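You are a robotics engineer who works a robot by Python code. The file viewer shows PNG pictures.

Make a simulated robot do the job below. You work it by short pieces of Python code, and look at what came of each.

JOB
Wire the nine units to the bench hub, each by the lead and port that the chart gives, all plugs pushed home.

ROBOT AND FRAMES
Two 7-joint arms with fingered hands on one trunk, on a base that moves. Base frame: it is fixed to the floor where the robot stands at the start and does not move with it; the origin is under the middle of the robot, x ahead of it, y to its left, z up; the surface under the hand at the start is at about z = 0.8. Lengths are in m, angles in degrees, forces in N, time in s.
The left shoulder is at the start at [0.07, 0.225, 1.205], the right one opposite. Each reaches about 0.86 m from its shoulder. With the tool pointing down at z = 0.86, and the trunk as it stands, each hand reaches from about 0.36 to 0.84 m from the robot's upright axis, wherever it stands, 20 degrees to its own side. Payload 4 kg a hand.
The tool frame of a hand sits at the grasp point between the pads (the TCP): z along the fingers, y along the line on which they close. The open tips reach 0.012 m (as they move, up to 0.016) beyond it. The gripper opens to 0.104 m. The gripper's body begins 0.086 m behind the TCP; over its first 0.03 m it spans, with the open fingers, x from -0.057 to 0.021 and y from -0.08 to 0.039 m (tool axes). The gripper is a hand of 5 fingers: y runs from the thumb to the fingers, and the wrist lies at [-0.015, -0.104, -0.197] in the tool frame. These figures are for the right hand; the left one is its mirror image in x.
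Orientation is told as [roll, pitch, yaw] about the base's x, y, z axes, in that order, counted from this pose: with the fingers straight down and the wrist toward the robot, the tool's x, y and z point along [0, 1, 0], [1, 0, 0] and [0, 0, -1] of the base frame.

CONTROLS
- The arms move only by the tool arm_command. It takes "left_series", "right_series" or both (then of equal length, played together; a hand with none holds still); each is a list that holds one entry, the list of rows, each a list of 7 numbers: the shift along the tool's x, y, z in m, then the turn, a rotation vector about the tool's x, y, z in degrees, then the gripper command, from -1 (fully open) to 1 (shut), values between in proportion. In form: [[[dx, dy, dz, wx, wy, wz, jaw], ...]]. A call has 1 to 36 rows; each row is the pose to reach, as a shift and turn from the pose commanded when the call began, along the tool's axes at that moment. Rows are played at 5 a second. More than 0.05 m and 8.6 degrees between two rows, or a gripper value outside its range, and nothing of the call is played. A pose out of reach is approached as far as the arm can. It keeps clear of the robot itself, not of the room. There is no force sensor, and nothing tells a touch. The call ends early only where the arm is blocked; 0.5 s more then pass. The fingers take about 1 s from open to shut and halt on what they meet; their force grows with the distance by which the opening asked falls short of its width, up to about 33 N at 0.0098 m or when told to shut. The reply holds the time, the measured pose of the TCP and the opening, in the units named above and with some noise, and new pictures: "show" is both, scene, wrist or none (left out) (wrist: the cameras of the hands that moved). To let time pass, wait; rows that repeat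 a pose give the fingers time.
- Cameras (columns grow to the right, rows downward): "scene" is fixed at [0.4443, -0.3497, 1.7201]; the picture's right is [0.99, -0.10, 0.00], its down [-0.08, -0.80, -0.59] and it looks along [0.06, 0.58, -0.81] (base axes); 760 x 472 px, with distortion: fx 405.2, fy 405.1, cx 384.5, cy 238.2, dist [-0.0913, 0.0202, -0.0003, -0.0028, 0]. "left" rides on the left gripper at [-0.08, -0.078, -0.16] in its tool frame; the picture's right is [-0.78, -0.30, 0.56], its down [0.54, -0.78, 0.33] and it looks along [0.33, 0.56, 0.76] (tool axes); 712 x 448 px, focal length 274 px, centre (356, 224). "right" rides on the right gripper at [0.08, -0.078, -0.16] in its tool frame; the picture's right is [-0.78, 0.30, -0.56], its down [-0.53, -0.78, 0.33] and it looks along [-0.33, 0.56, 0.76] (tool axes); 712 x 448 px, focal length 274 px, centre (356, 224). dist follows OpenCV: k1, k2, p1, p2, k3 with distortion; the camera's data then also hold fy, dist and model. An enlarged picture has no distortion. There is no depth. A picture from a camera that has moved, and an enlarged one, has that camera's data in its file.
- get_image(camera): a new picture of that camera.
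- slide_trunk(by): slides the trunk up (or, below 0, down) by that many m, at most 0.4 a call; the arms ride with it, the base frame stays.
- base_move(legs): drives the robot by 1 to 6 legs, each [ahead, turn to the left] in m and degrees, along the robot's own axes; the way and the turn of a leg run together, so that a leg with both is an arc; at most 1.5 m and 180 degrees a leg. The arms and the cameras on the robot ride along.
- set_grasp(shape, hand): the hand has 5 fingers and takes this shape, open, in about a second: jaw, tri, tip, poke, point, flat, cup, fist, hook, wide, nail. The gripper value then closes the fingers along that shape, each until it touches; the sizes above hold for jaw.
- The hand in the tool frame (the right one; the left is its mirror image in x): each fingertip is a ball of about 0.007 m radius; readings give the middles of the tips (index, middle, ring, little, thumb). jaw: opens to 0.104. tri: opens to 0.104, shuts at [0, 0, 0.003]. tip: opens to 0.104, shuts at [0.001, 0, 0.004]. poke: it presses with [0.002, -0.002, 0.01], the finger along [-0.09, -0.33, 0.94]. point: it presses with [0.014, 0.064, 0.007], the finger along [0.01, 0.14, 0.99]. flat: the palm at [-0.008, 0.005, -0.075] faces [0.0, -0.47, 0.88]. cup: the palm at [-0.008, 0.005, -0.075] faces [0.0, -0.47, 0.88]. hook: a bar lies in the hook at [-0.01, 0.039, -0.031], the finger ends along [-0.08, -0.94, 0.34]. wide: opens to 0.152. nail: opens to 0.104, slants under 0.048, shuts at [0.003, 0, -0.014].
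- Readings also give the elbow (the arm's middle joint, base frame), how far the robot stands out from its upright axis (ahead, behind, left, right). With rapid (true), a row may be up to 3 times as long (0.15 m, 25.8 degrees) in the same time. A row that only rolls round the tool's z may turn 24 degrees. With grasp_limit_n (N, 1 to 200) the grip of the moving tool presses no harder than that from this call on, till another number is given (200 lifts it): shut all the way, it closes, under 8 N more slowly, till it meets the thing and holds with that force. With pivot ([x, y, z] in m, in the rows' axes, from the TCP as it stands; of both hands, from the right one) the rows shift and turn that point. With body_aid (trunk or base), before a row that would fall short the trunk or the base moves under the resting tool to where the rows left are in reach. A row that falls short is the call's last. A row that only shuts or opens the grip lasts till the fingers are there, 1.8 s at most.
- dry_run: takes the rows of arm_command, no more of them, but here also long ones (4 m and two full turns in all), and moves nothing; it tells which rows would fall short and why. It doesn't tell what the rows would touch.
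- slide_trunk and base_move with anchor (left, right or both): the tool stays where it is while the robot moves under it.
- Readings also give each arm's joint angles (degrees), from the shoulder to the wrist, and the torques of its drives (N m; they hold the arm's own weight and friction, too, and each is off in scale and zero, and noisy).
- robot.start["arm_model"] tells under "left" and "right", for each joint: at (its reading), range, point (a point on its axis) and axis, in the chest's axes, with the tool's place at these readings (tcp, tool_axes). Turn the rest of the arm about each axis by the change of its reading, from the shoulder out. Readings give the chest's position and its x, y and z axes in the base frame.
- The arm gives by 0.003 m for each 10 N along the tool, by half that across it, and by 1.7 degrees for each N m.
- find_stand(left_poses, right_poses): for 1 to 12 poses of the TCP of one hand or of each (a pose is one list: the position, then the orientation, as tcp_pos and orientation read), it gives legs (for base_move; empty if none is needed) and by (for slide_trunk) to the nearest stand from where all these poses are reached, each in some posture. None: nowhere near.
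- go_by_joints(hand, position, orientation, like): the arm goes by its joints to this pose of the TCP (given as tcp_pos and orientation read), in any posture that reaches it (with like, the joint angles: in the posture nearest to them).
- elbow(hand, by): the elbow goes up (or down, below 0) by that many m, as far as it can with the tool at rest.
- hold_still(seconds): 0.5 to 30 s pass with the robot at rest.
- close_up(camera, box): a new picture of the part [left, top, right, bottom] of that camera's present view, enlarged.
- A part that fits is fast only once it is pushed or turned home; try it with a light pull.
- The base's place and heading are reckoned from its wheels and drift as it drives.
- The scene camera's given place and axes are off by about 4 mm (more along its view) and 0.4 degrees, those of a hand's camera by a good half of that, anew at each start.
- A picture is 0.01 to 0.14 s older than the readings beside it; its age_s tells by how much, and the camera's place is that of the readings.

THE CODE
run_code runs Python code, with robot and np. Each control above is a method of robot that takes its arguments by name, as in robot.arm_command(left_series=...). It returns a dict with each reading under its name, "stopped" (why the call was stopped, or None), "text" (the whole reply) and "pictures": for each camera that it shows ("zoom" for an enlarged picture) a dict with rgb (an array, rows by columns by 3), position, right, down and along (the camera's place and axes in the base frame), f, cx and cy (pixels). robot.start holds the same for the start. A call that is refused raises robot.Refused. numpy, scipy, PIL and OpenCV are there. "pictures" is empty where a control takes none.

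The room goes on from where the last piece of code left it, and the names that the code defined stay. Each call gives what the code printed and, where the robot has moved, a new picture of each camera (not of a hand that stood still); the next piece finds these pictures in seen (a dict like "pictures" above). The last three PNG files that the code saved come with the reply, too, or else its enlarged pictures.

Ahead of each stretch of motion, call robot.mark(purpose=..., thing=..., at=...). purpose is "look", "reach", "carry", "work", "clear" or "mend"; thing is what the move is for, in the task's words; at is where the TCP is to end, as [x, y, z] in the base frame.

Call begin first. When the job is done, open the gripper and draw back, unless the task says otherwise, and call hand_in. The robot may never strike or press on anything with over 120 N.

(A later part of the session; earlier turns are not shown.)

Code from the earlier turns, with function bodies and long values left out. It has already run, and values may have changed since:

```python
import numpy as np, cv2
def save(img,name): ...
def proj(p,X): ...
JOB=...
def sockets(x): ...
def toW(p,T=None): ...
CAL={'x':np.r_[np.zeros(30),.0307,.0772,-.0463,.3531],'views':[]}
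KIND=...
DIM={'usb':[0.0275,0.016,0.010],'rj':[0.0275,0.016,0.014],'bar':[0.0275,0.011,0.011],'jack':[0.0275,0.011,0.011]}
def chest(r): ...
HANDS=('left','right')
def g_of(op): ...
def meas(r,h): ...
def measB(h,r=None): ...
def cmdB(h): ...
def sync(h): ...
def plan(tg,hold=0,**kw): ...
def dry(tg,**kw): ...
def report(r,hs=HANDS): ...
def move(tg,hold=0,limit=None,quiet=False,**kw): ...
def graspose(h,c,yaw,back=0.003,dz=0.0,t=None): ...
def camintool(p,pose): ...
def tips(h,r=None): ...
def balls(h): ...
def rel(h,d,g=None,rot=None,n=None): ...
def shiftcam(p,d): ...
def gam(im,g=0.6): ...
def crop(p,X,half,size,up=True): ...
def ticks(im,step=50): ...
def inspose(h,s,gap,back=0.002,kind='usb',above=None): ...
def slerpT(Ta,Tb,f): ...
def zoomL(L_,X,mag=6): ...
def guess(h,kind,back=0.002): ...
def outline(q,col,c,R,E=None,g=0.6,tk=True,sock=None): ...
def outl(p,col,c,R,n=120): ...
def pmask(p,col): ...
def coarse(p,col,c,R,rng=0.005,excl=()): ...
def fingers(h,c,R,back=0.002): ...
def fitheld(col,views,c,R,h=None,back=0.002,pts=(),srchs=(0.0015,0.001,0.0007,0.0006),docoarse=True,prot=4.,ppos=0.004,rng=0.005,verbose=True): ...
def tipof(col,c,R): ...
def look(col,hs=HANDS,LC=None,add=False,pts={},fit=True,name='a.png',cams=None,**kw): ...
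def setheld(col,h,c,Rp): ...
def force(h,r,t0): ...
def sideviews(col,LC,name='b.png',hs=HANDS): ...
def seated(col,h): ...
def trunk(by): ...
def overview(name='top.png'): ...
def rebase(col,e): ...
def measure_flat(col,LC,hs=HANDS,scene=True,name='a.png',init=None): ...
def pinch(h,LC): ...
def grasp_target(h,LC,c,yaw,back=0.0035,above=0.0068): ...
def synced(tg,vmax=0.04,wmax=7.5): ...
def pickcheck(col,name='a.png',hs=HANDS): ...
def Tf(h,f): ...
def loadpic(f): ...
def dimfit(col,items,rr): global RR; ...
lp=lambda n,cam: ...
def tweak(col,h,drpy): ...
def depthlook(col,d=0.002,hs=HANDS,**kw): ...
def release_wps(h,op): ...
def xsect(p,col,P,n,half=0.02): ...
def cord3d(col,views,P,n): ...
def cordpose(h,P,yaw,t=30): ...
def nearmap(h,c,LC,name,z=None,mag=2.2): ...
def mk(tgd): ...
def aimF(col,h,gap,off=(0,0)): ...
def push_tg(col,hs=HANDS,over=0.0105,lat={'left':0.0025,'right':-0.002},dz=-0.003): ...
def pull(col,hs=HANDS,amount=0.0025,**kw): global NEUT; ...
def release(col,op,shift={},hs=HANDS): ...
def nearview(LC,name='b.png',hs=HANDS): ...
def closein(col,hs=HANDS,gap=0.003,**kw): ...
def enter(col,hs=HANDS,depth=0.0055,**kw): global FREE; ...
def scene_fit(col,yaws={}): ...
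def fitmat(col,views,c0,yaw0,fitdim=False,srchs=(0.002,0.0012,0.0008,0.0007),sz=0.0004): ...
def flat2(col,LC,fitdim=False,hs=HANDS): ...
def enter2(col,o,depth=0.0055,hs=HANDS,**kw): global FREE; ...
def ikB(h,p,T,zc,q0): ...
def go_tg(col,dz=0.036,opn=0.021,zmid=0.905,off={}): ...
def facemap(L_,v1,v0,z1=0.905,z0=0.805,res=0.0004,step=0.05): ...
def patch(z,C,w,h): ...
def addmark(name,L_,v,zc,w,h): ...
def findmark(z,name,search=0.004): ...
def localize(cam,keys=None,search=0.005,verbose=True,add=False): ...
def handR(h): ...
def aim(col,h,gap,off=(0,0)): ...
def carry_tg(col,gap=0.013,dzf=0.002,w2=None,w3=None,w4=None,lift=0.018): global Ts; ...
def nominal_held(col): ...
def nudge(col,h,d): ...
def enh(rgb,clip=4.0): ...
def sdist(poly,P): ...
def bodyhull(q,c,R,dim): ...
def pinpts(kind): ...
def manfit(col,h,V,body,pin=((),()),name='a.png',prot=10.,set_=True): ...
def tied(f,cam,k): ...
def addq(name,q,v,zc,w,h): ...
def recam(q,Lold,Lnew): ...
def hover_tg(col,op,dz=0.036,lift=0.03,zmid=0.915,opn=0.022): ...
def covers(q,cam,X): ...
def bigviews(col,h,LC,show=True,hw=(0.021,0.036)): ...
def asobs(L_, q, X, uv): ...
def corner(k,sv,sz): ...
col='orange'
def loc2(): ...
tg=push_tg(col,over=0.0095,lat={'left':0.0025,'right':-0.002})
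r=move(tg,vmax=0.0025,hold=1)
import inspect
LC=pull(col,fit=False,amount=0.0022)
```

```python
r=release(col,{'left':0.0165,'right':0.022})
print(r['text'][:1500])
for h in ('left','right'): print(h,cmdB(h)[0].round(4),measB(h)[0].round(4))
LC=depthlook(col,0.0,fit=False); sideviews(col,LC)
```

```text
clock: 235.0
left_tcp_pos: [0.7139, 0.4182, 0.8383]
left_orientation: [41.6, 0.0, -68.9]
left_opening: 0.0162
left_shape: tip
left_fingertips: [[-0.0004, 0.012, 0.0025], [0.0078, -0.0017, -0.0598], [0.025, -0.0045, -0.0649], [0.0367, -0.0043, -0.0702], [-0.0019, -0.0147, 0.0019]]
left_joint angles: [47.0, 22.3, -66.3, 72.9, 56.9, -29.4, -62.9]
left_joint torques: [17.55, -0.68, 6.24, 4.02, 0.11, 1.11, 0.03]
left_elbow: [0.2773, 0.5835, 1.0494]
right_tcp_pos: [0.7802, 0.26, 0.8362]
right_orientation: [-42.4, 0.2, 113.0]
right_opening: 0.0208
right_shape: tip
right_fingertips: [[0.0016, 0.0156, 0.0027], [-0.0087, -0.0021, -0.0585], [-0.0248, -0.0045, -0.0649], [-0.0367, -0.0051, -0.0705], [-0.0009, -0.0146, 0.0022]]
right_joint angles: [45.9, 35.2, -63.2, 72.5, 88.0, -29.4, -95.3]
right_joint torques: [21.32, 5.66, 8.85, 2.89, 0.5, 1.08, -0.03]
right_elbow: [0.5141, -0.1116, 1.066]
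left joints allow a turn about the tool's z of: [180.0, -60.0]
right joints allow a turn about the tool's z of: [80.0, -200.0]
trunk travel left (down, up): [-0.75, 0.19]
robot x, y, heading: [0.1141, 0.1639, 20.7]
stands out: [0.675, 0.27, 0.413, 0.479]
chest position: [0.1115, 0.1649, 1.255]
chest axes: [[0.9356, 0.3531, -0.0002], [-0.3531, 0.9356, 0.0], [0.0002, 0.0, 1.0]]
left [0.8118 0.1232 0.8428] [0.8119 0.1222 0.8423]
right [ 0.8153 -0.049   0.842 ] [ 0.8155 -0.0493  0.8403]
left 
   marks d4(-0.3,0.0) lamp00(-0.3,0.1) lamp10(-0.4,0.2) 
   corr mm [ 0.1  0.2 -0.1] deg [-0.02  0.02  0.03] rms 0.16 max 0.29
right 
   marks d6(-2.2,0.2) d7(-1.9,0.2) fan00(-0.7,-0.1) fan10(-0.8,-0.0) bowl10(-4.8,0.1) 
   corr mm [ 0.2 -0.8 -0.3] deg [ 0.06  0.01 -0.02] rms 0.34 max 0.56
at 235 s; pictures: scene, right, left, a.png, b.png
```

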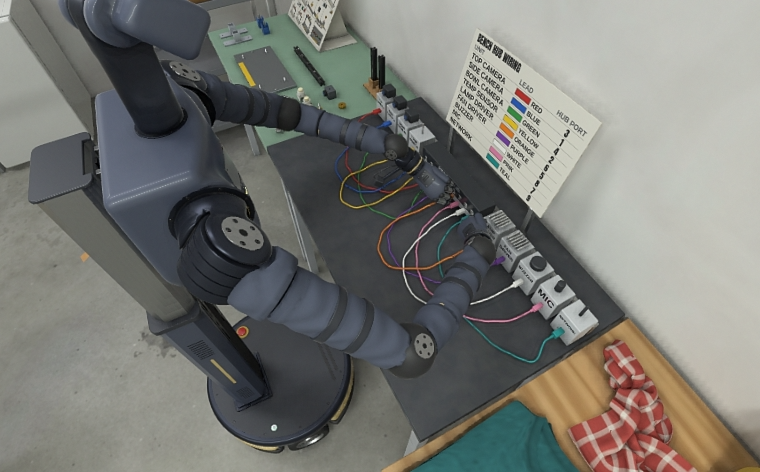

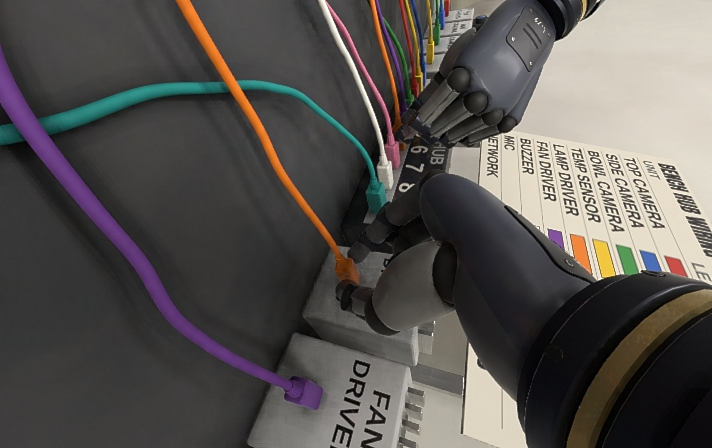

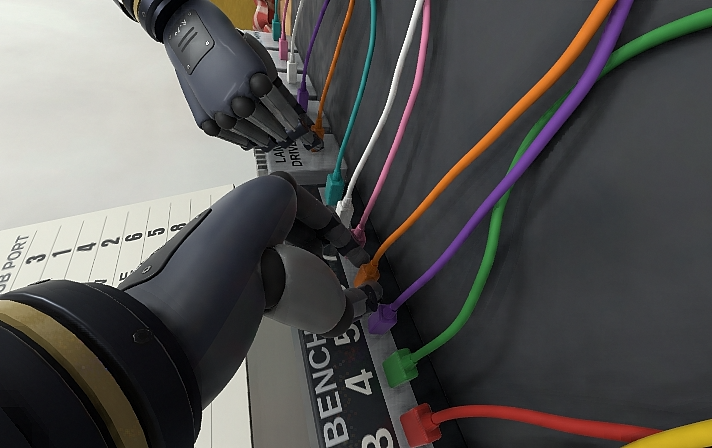

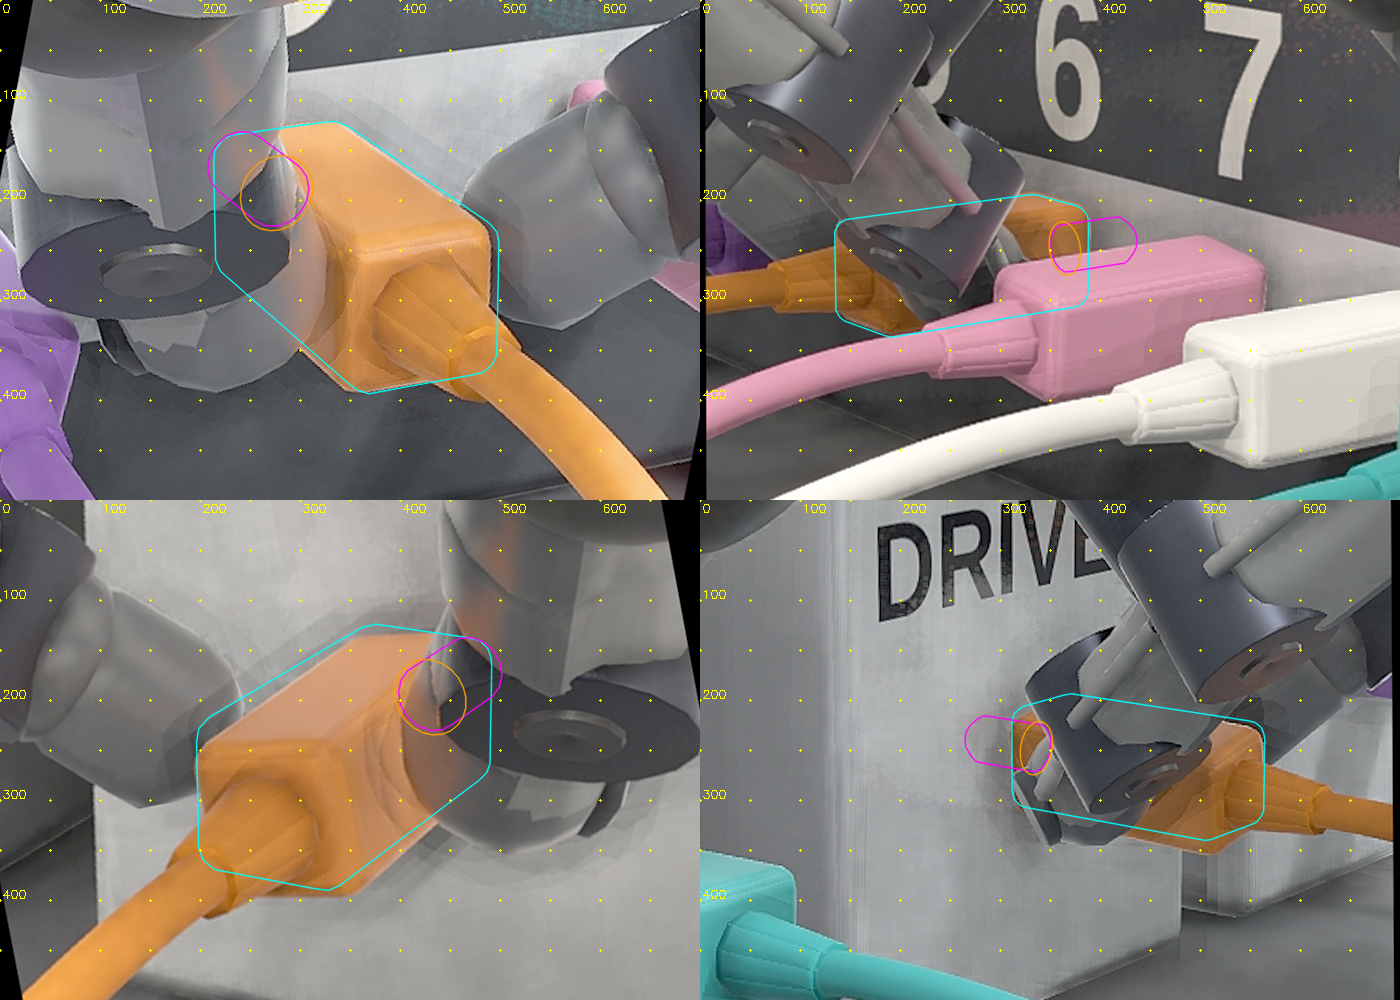

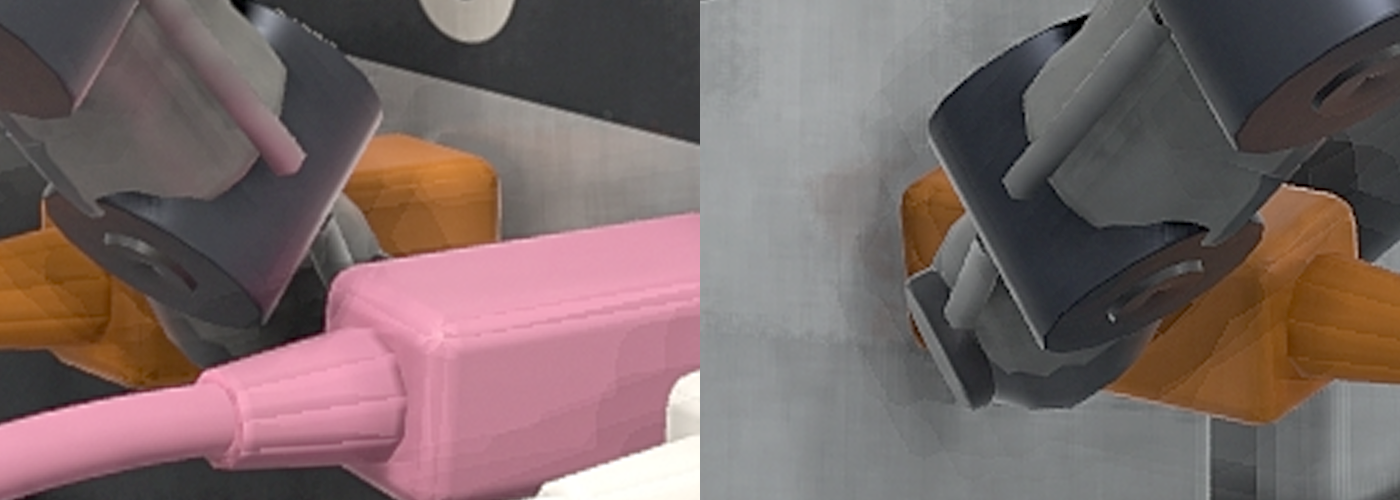

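```python
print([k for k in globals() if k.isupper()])
print(JOB)
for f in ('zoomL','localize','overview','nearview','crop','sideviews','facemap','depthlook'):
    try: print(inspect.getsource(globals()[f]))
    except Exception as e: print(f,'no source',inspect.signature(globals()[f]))
print(cmdB('left'),cmdB('right'))
```

```text
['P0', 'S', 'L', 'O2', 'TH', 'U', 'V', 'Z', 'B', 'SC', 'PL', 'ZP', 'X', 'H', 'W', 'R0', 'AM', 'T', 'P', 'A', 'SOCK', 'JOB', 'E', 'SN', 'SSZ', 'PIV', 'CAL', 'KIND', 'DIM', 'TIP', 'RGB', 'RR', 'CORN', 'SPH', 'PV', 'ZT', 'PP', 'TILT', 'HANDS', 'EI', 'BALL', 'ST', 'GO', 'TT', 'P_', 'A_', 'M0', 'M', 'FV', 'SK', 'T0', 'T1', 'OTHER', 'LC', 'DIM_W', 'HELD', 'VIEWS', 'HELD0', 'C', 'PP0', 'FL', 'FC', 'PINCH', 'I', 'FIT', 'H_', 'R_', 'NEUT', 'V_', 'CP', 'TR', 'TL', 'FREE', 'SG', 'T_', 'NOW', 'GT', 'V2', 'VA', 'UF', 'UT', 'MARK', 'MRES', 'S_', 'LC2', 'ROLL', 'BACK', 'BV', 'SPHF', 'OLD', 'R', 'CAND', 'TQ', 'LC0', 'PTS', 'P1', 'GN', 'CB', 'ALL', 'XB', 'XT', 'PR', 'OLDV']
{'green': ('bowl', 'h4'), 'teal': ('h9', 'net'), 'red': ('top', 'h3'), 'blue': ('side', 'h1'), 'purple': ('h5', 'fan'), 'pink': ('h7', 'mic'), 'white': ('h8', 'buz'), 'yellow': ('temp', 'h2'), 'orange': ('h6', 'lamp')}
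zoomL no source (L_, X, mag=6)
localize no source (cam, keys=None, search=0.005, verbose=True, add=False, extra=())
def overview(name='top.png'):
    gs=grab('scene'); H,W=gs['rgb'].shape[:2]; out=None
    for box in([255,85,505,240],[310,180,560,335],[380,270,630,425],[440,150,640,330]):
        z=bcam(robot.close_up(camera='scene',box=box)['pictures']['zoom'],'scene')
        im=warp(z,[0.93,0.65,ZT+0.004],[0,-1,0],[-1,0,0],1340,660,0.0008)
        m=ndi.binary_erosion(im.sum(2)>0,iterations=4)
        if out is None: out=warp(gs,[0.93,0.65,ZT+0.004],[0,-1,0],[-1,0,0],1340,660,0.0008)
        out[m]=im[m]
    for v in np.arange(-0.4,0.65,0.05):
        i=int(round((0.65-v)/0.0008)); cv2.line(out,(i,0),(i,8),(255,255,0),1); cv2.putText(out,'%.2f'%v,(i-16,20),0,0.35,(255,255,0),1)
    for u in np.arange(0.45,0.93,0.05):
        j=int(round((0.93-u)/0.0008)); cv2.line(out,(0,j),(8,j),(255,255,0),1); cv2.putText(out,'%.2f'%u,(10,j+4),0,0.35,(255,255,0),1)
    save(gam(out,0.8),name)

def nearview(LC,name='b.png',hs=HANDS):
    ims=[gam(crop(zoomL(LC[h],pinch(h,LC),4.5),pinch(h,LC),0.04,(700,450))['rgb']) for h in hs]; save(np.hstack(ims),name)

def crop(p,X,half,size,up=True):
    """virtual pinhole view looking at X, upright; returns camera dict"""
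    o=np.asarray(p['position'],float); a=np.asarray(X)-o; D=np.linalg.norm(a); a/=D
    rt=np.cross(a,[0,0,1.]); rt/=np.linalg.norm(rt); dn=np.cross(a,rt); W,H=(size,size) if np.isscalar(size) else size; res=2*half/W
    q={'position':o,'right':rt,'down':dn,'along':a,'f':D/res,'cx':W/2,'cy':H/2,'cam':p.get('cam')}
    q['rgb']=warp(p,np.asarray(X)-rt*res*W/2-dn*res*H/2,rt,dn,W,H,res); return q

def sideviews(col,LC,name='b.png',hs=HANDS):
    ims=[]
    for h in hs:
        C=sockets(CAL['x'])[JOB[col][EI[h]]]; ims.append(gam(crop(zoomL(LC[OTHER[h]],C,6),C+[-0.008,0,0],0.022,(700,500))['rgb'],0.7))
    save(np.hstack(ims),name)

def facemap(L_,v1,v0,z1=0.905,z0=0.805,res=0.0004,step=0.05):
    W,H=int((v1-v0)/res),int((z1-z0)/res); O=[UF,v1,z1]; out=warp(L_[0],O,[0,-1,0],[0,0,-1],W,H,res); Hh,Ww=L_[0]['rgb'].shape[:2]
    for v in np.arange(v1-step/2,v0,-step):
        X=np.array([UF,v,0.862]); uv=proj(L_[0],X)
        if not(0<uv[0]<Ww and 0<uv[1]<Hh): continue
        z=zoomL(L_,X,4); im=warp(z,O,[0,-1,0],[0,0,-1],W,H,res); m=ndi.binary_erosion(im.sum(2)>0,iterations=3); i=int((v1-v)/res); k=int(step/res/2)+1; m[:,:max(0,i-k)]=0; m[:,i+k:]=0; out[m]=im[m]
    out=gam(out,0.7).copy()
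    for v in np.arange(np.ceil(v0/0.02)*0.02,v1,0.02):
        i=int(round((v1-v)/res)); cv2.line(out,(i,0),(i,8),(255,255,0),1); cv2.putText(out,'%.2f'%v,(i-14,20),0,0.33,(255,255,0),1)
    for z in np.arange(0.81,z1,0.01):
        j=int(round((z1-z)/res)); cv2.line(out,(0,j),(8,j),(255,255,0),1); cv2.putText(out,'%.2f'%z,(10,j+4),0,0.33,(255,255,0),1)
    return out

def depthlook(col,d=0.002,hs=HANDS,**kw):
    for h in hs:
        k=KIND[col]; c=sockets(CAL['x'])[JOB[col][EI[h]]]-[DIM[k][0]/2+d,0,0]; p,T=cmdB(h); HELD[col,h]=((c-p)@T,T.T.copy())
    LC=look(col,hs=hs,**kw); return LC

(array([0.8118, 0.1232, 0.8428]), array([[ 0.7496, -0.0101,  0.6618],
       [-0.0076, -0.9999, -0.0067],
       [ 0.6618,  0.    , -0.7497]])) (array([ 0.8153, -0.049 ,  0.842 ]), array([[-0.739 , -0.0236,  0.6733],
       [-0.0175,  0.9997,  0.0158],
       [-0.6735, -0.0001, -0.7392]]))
at 235 s; pictures: none, as the robot has not moved
```

```python
SKs=sockets(CAL['x'])
print({k:np.round(v,4) for k,v in SKs.items()})
CAMT={'left':([-0.08,-0.078,-0.16],[-0.78,-0.30,0.56],[0.54,-0.78,0.33],[0.33,0.56,0.76]),'right':([0.08,-0.078,-0.16],[-0.78,0.30,-0.56],[-0.53,-0.78,0.33],[-0.33,0.56,0.76])}
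def vis(h,p,T):
    o,r_,d_,a_=[np.array(x) for x in CAMT[h]]; o=p+T@o; r_,d_,a_=T@r_,T@d_,T@a_; out=[]
    for k,X_ in SKs.items():
        w=X_-o; zc=w@a_; x=356+274*(w@r_)/zc; y=224+274*(w@d_)/zc
        Xt=(X_-p)@T
        if zc>0 and 10<x<702 and 10<y<438: out.append('%s(%d,%d d%.2f ang%d)'%(k,x,y,np.linalg.norm(w),np.degrees(np.arctan2(w[1],w[0]))))
    return np.round(o,3),out
for h,p in (('left',[0.70,0.30,0.93]),('left',[0.70,0.36,0.93]),('left',[0.72,0.20,0.92]),('right',[0.70,-0.16,0.93]),('right',[0.70,-0.22,0.93]),('right',[0.72,-0.08,0.92])):
    print(h,p,*vis(h,np.array(p),cmdB(h)[1]))
```

```text
{'h1': array([0.8358, 0.2782, 0.8358]), 'h2': array([0.8358, 0.2472, 0.8358]), 'h3': array([0.8358, 0.2162, 0.8358]), 'h4': array([0.8358, 0.1852, 0.8358]), 'h5': array([0.8358, 0.1542, 0.8358]), 'h6': array([0.8358, 0.1232, 0.8358]), 'h7': array([0.8358, 0.0922, 0.8358]), 'h8': array([0.8358, 0.0612, 0.8358]), 'h9': array([0.8358, 0.0302, 0.8358]), 'lamp': array([ 0.8358, -0.0487,  0.8358]), 'fan': array([ 0.8358, -0.1268,  0.8358]), 'buz': array([ 0.8358, -0.2048,  0.8358]), 'mic': array([ 0.8358, -0.2828,  0.8358]), 'net': array([ 0.8358, -0.3608,  0.8358]), 'temp': array([0.8358, 0.3552, 0.8358]), 'bowl': array([0.8358, 0.4332, 0.8358]), 'side': array([0.8358, 0.5112, 0.8358]), 'top': array([0.8358, 0.5892, 0.8358])}
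left [0.7, 0.3, 0.93] [0.535 0.38  0.997] ['h1(401,299 d0.36 ang-18)', 'h2(392,277 d0.37 ang-23)', 'h3(383,257 d0.38 ang-28)', 'h4(376,239 d0.39 ang-32)', 'h5(368,222 d0.41 ang-36)', 'h6(362,207 d0.43 ang-40)', 'h7(356,192 d0.45 ang-43)', 'h8(350,179 d0.47 ang-46)', 'h9(345,167 d0.49 ang-49)', 'lamp(334,140 d0.55 ang-54)', 'fan(324,118 d0.61 ang-59)', 'buz(316,98 d0.68 ang-62)', 'mic(308,81 d0.75 ang-65)', 'net(302,67 d0.82 ang-67)', 'temp(430,366 d0.34 ang-4)']
left [0.7, 0.36, 0.93] [0.535 0.44  0.997] ['h1(384,258 d0.38 ang-28)', 'h2(376,240 d0.39 ang-32)', 'h3(369,223 d0.41 ang-36)', 'h4(362,208 d0.43 ang-40)', 'h5(356,193 d0.44 ang-43)', 'h6(351,180 d0.47 ang-46)', 'h7(345,168 d0.49 ang-49)', 'h8(341,157 d0.51 ang-51)', 'h9(336,146 d0.53 ang-53)', 'lamp(326,122 d0.60 ang-58)', 'fan(317,102 d0.66 ang-62)', 'buz(310,85 d0.73 ang-64)', 'mic(304,70 d0.80 ang-67)', 'net(298,57 d0.87 ang-69)', 'temp(407,313 d0.35 ang-15)', 'bowl(438,385 d0.34 ang-1)']
left [0.72, 0.2, 0.92] [0.555 0.28  0.987] ['h1(441,390 d0.32 ang0)', 'h2(426,356 d0.32 ang-6)', 'h3(413,326 d0.33 ang-12)', 'h4(402,299 d0.33 ang-18)', 'h5(392,276 d0.34 ang-24)', 'h6(383,254 d0.36 ang-29)', 'h7(375,235 d0.37 ang-33)', 'h8(367,218 d0.39 ang-37)', 'h9(360,202 d0.40 ang-41)', 'lamp(345,166 d0.46 ang-49)', 'fan(333,138 d0.52 ang-55)', 'buz(323,114 d0.58 ang-59)', 'mic(314,94 d0.65 ang-63)', 'net(307,77 d0.72 ang-66)']
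right [0.7, -0.16, 0.93] [ 0.535 -0.242  0.994] ['h1(387,116 d0.62 ang59)', 'h2(384,125 d0.60 ang58)', 'h3(380,133 d0.57 ang56)', 'h4(376,143 d0.55 ang54)', 'h5(372,153 d0.52 ang52)', 'h6(367,163 d0.50 ang50)', 'h7(362,175 d0.48 ang48)', 'h8(356,187 d0.46 ang45)', 'h9(350,201 d0.44 ang42)', 'lamp(333,241 d0.39 ang32)', 'fan(311,291 d0.36 ang20)', 'buz(282,355 d0.34 ang7)', 'temp(395,98 d0.69 ang63)', 'bowl(403,82 d0.76 ang65)', 'side(409,68 d0.83 ang68)', 'top(414,56 d0.90 ang70)']
right [0.7, -0.22, 0.93] [ 0.535 -0.302  0.994] ['h1(394,102 d0.67 ang62)', 'h2(391,109 d0.65 ang61)', 'h3(387,117 d0.62 ang59)', 'h4(384,125 d0.59 ang58)', 'h5(380,134 d0.57 ang56)', 'h6(376,143 d0.54 ang54)', 'h7(371,153 d0.52 ang52)', 'h8(366,164 d0.50 ang50)', 'h9(361,176 d0.48 ang47)', 'lamp(346,210 d0.42 ang40)', 'fan(328,251 d0.38 ang30)', 'buz(305,304 d0.35 ang17)', 'mic(274,373 d0.34 ang3)', 'temp(401,86 d0.74 ang65)', 'bowl(407,71 d0.81 ang67)', 'side(413,58 d0.88 ang69)', 'top(418,47 d0.95 ang71)']
right [0.72, -0.08, 0.92] [ 0.555 -0.162  0.984] ['h1(381,129 d0.54 ang57)', 'h2(377,139 d0.52 ang55)', 'h3(373,150 d0.49 ang53)', 'h4(368,161 d0.47 ang51)', 'h5(362,173 d0.45 ang48)', 'h6(356,186 d0.43 ang45)', 'h7(350,201 d0.41 ang42)', 'h8(343,216 d0.39 ang38)', 'h9(335,234 d0.37 ang34)', 'lamp(312,286 d0.34 ang21)', 'fan(282,355 d0.32 ang7)', 'temp(391,108 d0.61 ang61)', 'bowl(399,90 d0.67 ang64)', 'side(406,74 d0.74 ang67)', 'top(412,60 d0.82 ang69)']
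at 235 s; pictures: none, as the robot has not moved
```

```python
END={'left':np.array([0.70,0.20,0.965]),'right':np.array([0.70,-0.13,0.965])}
tg={}
for h in HANDS:
    p,T=cmdB(h); g=g_of({'left':0.0165,'right':0.022}[h])
    tg[h]=[(p+[-0.004,0,0.012],T,g,2),(p+[-0.012,0,0.035],T,g,2),(END[h],T,-1.,7)]
    print(h,*vis(h,END[h],T))
d=dry(tg); print(d['text'][:400])
if 'every row is in reach' in d['text']:
    robot.mark(purpose='clear',thing='orange lead, all leads done',at=[float(x) for x in toW(END['right'])])
    r=move(tg)
    print(r['stopped'])
    overview()
```

```text
left [0.535 0.28  1.032] ['h1(467,379 d0.36 ang0)', 'h2(453,349 d0.36 ang-6)', 'h3(440,323 d0.36 ang-11)', 'h4(428,299 d0.37 ang-17)', 'h5(417,277 d0.38 ang-22)', 'h6(408,257 d0.39 ang-27)', 'h7(399,239 d0.41 ang-31)', 'h8(391,223 d0.42 ang-35)', 'h9(384,208 d0.44 ang-39)', 'lamp(367,174 d0.49 ang-47)', 'fan(354,147 d0.54 ang-53)', 'buz(343,124 d0.60 ang-58)', 'mic(333,104 d0.67 ang-61)', 'net(325,87 d0.73 ang-64)']
right [ 0.535 -0.212  1.029] ['h1(368,124 d0.61 ang58)', 'h2(363,133 d0.58 ang56)', 'h3(359,142 d0.56 ang54)', 'h4(354,152 d0.53 ang52)', 'h5(349,162 d0.51 ang50)', 'h6(343,173 d0.49 ang48)', 'h7(337,186 d0.47 ang45)', 'h8(330,199 d0.45 ang42)', 'h9(323,213 d0.43 ang38)', 'lamp(302,255 d0.39 ang28)', 'fan(276,307 d0.37 ang15)', 'buz(242,376 d0.36 ang1)', 'temp(377,105 d0.67 ang62)', 'bowl(386,89 d0.74 ang65)', 'side(393,74 d0.81 ang67)', 'top(399,61 d0.88 ang69)']
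11 rows; every row is in reach
left fingertips at the last pose, as now bent (base frame): [[0.587, 0.439, 0.957], [0.55, 0.44, 1.01], [0.558, 0.445, 1.026], [0.563, 0.448, 1.037], [0.577, 0.464, 0.958]]
right fingertips at the last pose, as now bent (base frame): [[0.698, 0.157, 0.958], [0.673, 0.128, 1.01], [0.681, 0.129, 1.026], [0.685, 0.13, 1.038], [0.71, 0.13, 0.96]]
every row is in reach
left fingertips at the last pose, as now bent (base frame): [[0.587, 0.439, 0.957], [0.55, 0.44, 1.01], [0.558, 0.445, 1.026], [0.563, 0.448, 1.037], [0.577, 0.464, 0.958]]
right fingertips at the last pose, as now bent (base frame): [[0.698, 0.157, 0.958], [0.673, 0.128, 1.01], [0.681, 0.129, 1.026], [0.685, 0.13, 1.038], [0.71, 0.13, 0.96]]
left at [0.7    0.2016 0.9663] err mm [0.  1.6 1.3] deg [ 0.07 -0.16  0.04] open 0.0896 idx [0.0001 0.0564 0.0016] thb [ 0.     -0.0582  0.0025] q [ 43  47 -58 116  50 -45 -43]
right at [ 0.6988 -0.1317  0.9651] err mm [-1.2 -1.7  0.1] deg [-0.12 -0.06  0.11] open 0.0958 idx [0.0004 0.0557 0.0025] thb [ 0.     -0.0588  0.0029] q [ 44  67 -60 110  87 -31 -77]
t 237.7 chest z 1.2537 stopped None
None
at 241 s; pictures: scene, right, left, top.png
```

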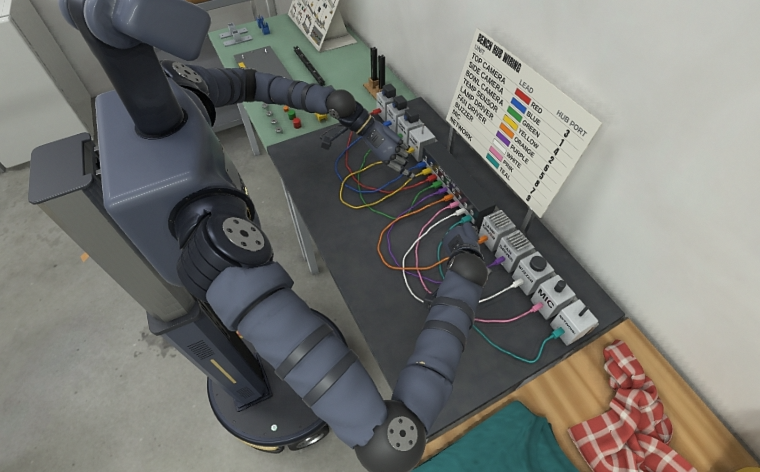

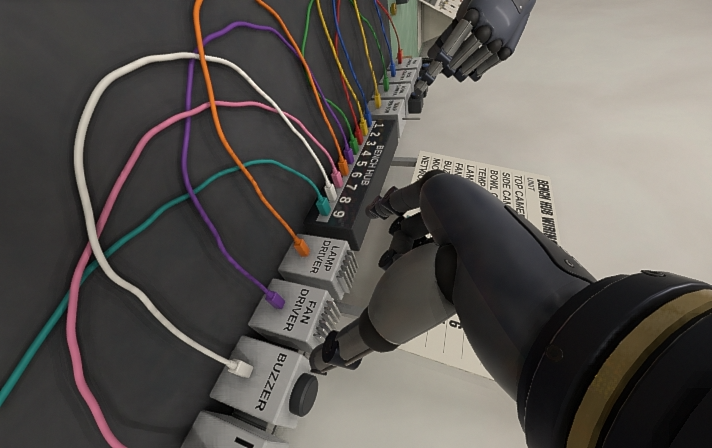

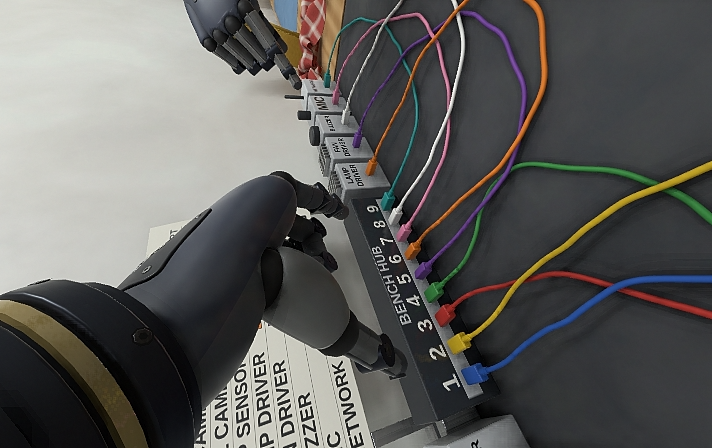

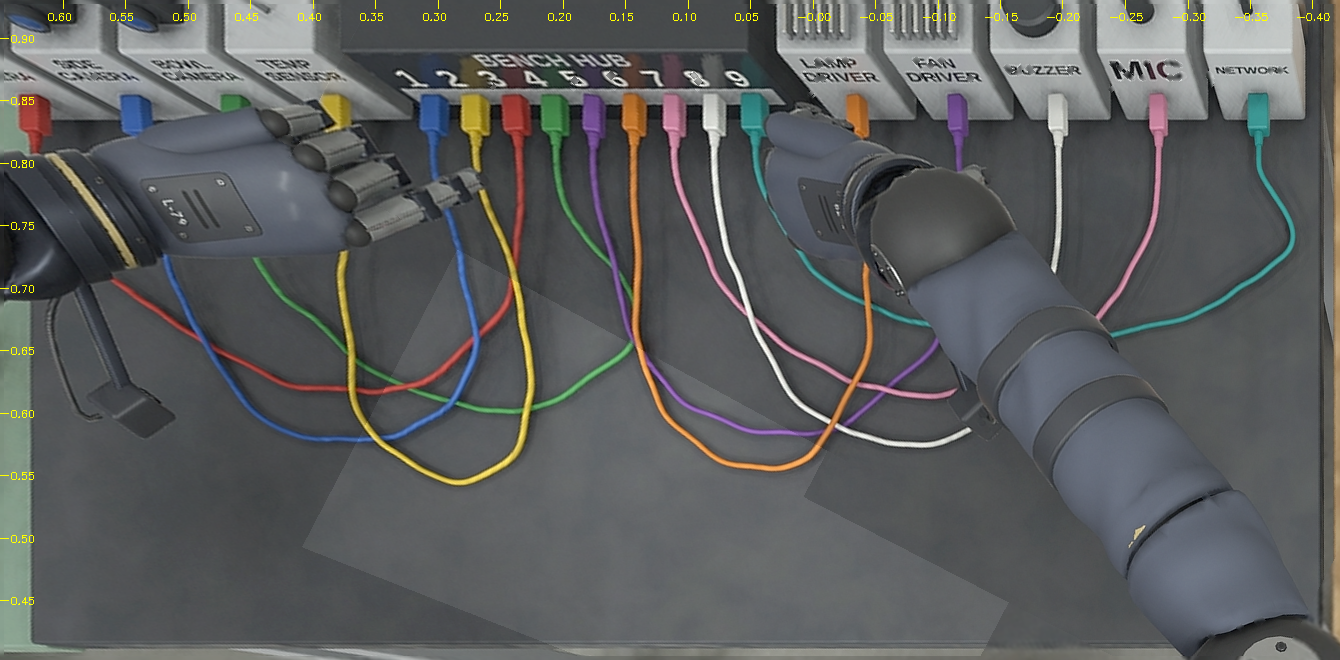

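```python
LC={}
for h in HANDS:
    try: LC[h]=localize(h,verbose=True)
    except Exception as e: print(h,'loc fail',e)
def tile(h,k,size=(460,330),half=0.028):
    C=SKs[k]; q=crop(zoomL(LC[h],C,6),C+[-0.010,0,0],half,size); im=gam(q['rgb'],0.75).copy()
    cv2.putText(im,k+' '+h[0],(5,18),0,0.6,(255,255,0),2); return im
def sheet(items,name,nc=3):
    ims=[tile(*x) for x in items]
    while len(ims)%nc: ims.append(np.zeros_like(ims[0]))
    save(np.vstack([np.hstack(ims[i:i+nc]) for i in range(0,len(ims),nc)]),name)
sheet([('right','h%d'%i) for i in range(1,10)],'a.png')
sheet([('right',k) for k in ('top','side','bowl','temp')]+[('left',k) for k in ('lamp','fan','buz','mic','net')],'b.png')
sheet([('left','h%d'%i) for i in range(1,10)],'c.png')
```

```text
left 
   marks d4(-2.2,0.2) d5(-2.3,0.3) d6(-2.2,0.4) d7(-2.3,0.4) d8(-2.4,0.4) d9(-2.5,0.4) lamp00(-3.0,0.6) lamp01(-3.1,0.6) lamp10(-3.1,0.6) lamp11(-3.2,0.6) fan00(-3.3,0.7) fan01(-3.4,0.7) fan10(-3.3,0.6) fan11(-3.5,0.7) buz00(-3.6,0.8) buz01(-3.7,0.8) micM0(-3.8,0.9) micM1(-3.9,0.9) micC(-4.0,0.9) d1(-2.0,-0.1) d2(-2.0,-0.1) d3(-2.1,-0.0) 
   corr mm [ 0.4  1.4 -0.2] deg [-0.07  0.1   0.06] rms 0.37 max 0.78
right 
   marks d4(1.4,-1.4) d5(1.2,-1.4) d6(1.1,-1.4) d7(1.0,-1.4) d8(0.9,-1.4) d9(0.8,-1.5) lamp00(0.2,-1.4) lamp01(0.1,-1.4) lamp10(0.2,-1.4) lamp11(0.1,-1.4) fan00(0.0,-1.4) fan01(-0.0,-1.4) fan10(0.0,-1.5) fan11(-0.1,-1.5) buz00(-0.2,-1.5) buz01(-0.2,-1.5) temp00(2.4,-1.2) temp01(2.2,-1.2) temp10(2.4,-1.3) temp11(2.2,-1.3) d1(1.9,-1.6) d2(1.8,-1.6) d3(1.6,-1.6) bowl00(2.9,-1.4) bowl01(2.8,-1.4) bowl10(2.9,-1.5) bowl11(2.8,-1.4) 
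   corr mm [ 0.7 -0.2  0.6] deg [-0.1   0.06 -0.07] rms 0.32 max 0.7
at 267 s; pictures: a.png, b.png, c.png
```

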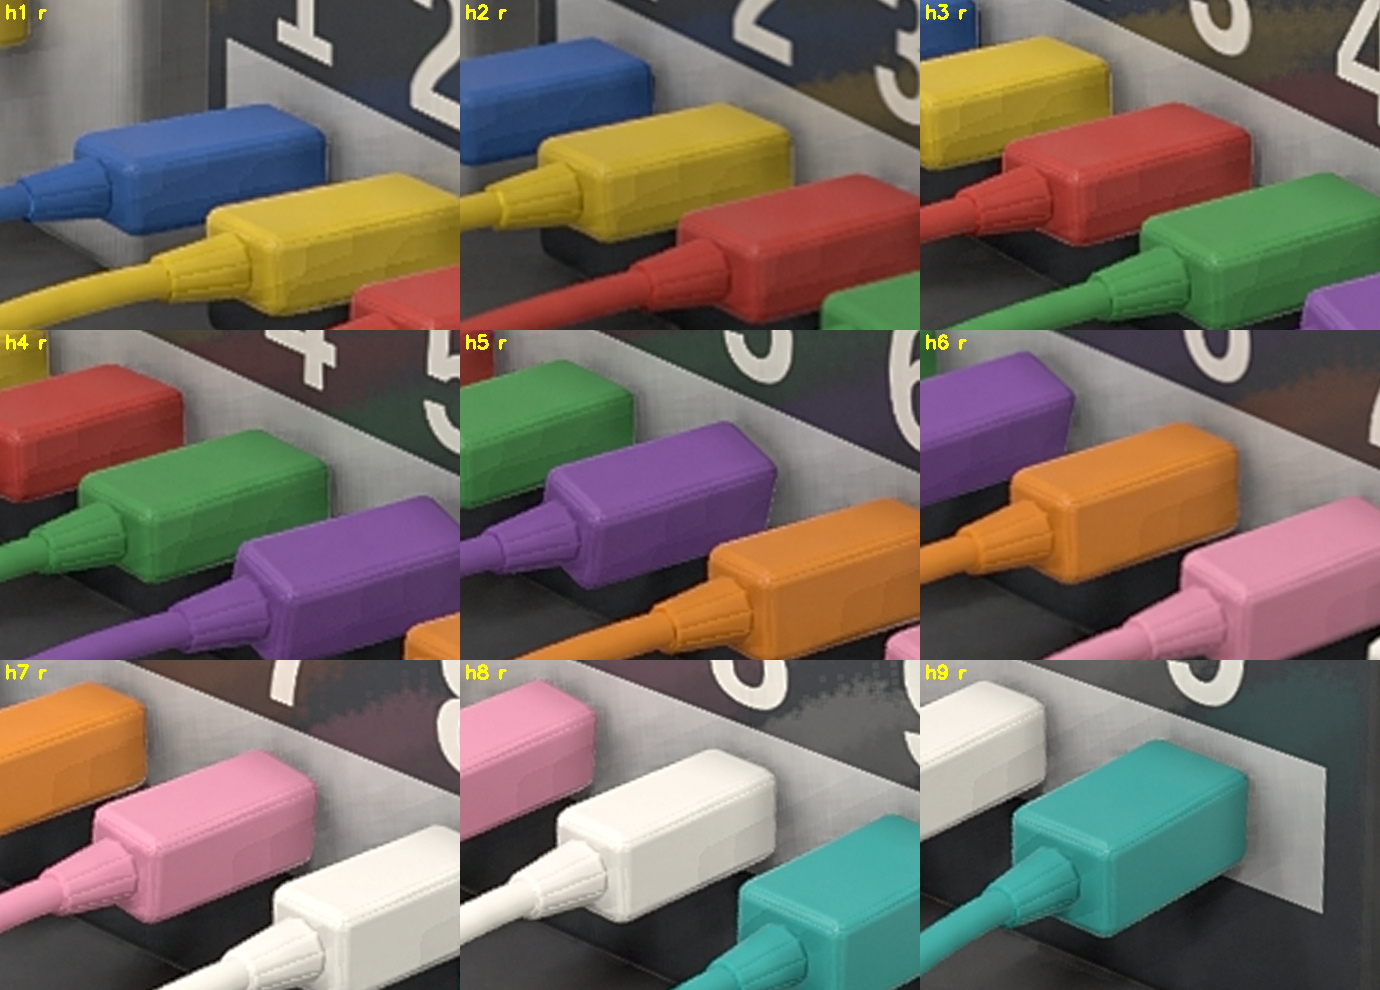

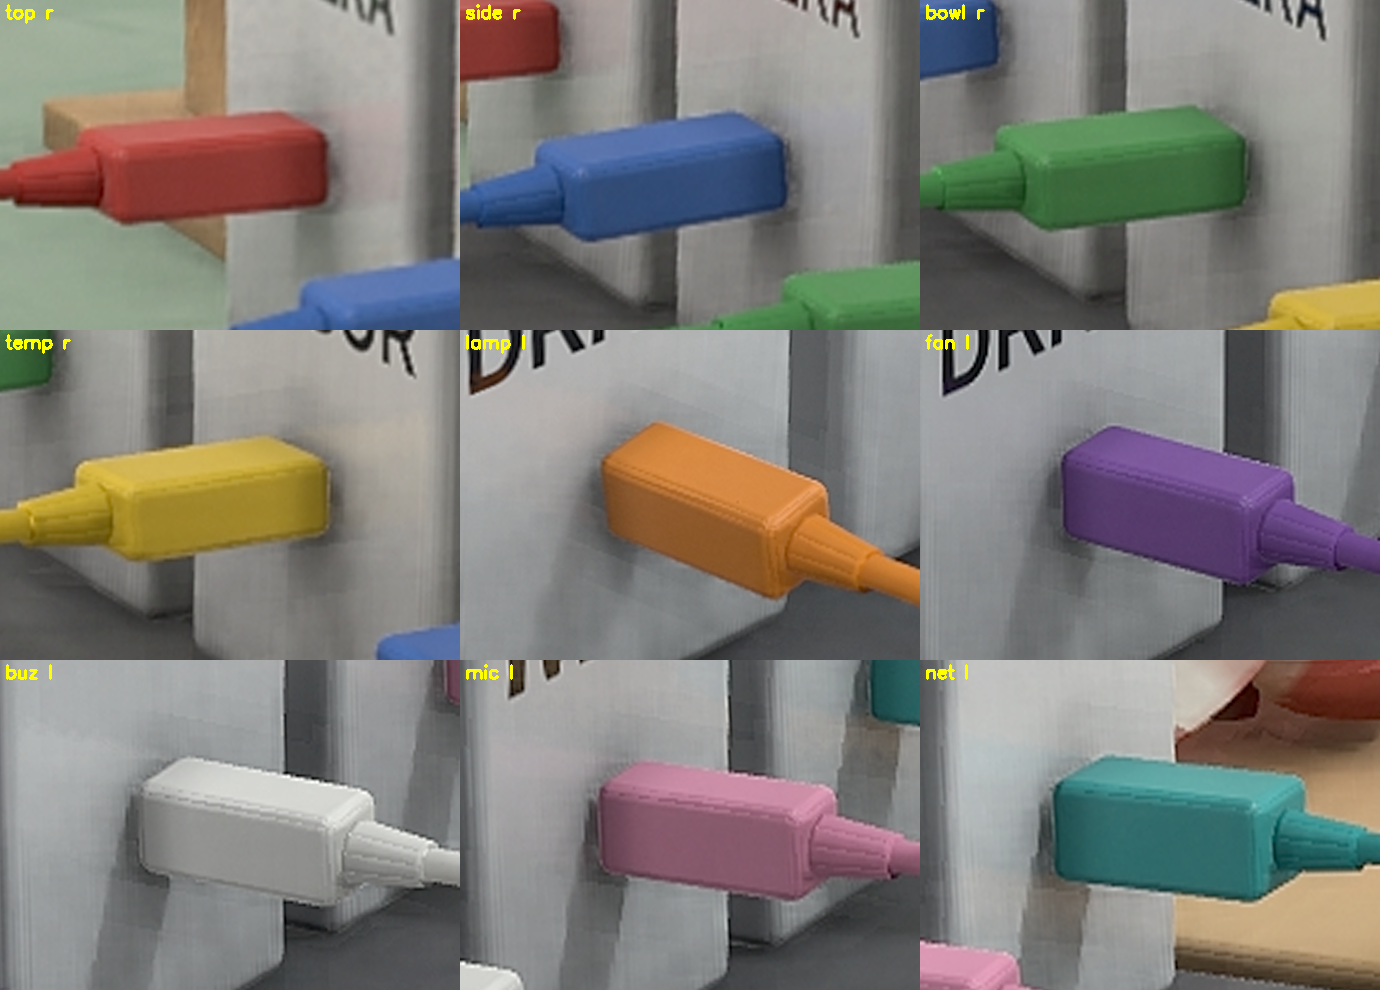

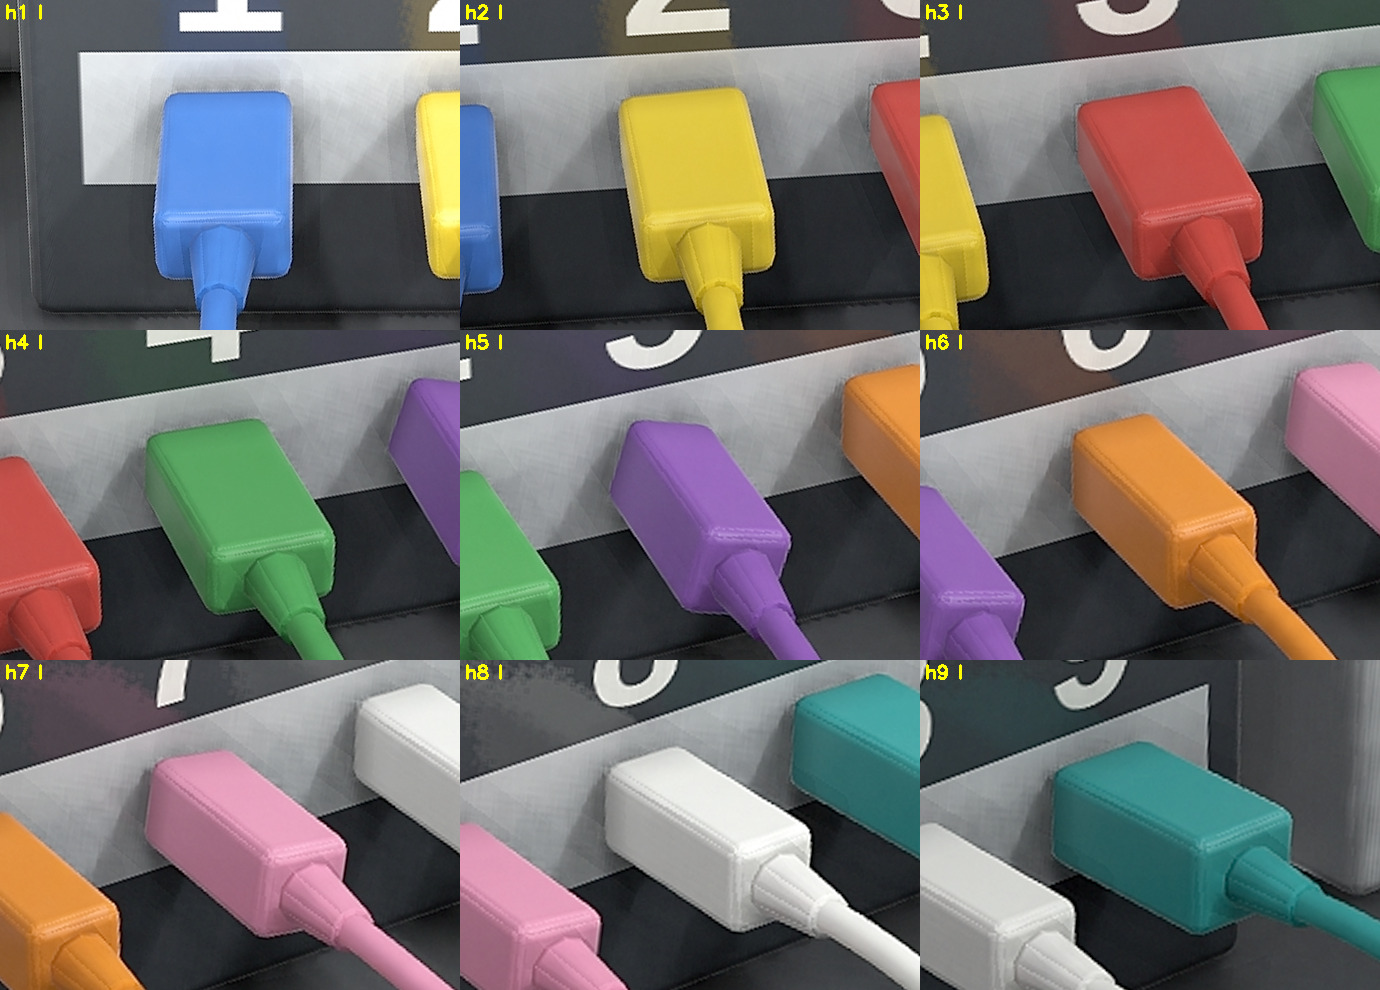

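```python
COLOF={s:c for c in JOB for s in JOB[c]}
print(DIM,KIND)
def tile2(h,k,size=(460,330),half=0.024):
    C=SKs[k]; q=crop(zoomL(LC[h],C,6),C+[-0.012,0,0],half,size); im=gam(q['rgb'],0.75).copy()
    Lb,Wb,Hb=DIM[KIND[COLOF[k]]][:3]
    pts=np.array([[-a*Lb,b*Wb/2,c*Hb/2] for a in(0,1) for b in(-1,1) for c in(-1,1)])+C
    uv=np.array([proj(q,p_) for p_ in pts])
    for i in range(8):
        for j in range(i):
            if bin(i^j).count('1')==1: cv2.line(im,tuple(np.round(uv[i]*8).astype(int)),tuple(np.round(uv[j]*8).astype(int)),(0,255,255) ,1,cv2.LINE_AA,3)
    cv2.putText(im,k+' '+h[0],(5,18),0,0.6,(255,255,0),2); return im
def sheet2(items,name,nc=3):
    ims=[tile2(*x) for x in items]
    save(np.vstack([np.hstack(ims[i:i+nc]) for i in range(0,len(ims),nc)]),name)
sheet2([('right','h%d'%i) for i in range(1,10)],'a.png')
sheet2([('right',k) for k in ('top','side','bowl','temp')]+[('left',k) for k in ('lamp','fan','buz','mic','net')],'b.png')
z=robot.close_up(camera='scene',box=[400,20,640,230])['pictures']['zoom']; save(z['rgb'],'c.png')
```

```text
{'usb': [0.028, 0.0161, 0.0098], 'rj': [0.028, 0.016, 0.0127], 'bar': [0.028, 0.0118, 0.0118], 'jack': [0.028, 0.0118, 0.0118]} {'green': 'usb', 'red': 'usb', 'blue': 'usb', 'yellow': 'usb', 'teal': 'rj', 'purple': 'bar', 'orange': 'bar', 'pink': 'jack', 'white': 'jack'}
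at 279 s; pictures: a.png, b.png, c.png
```

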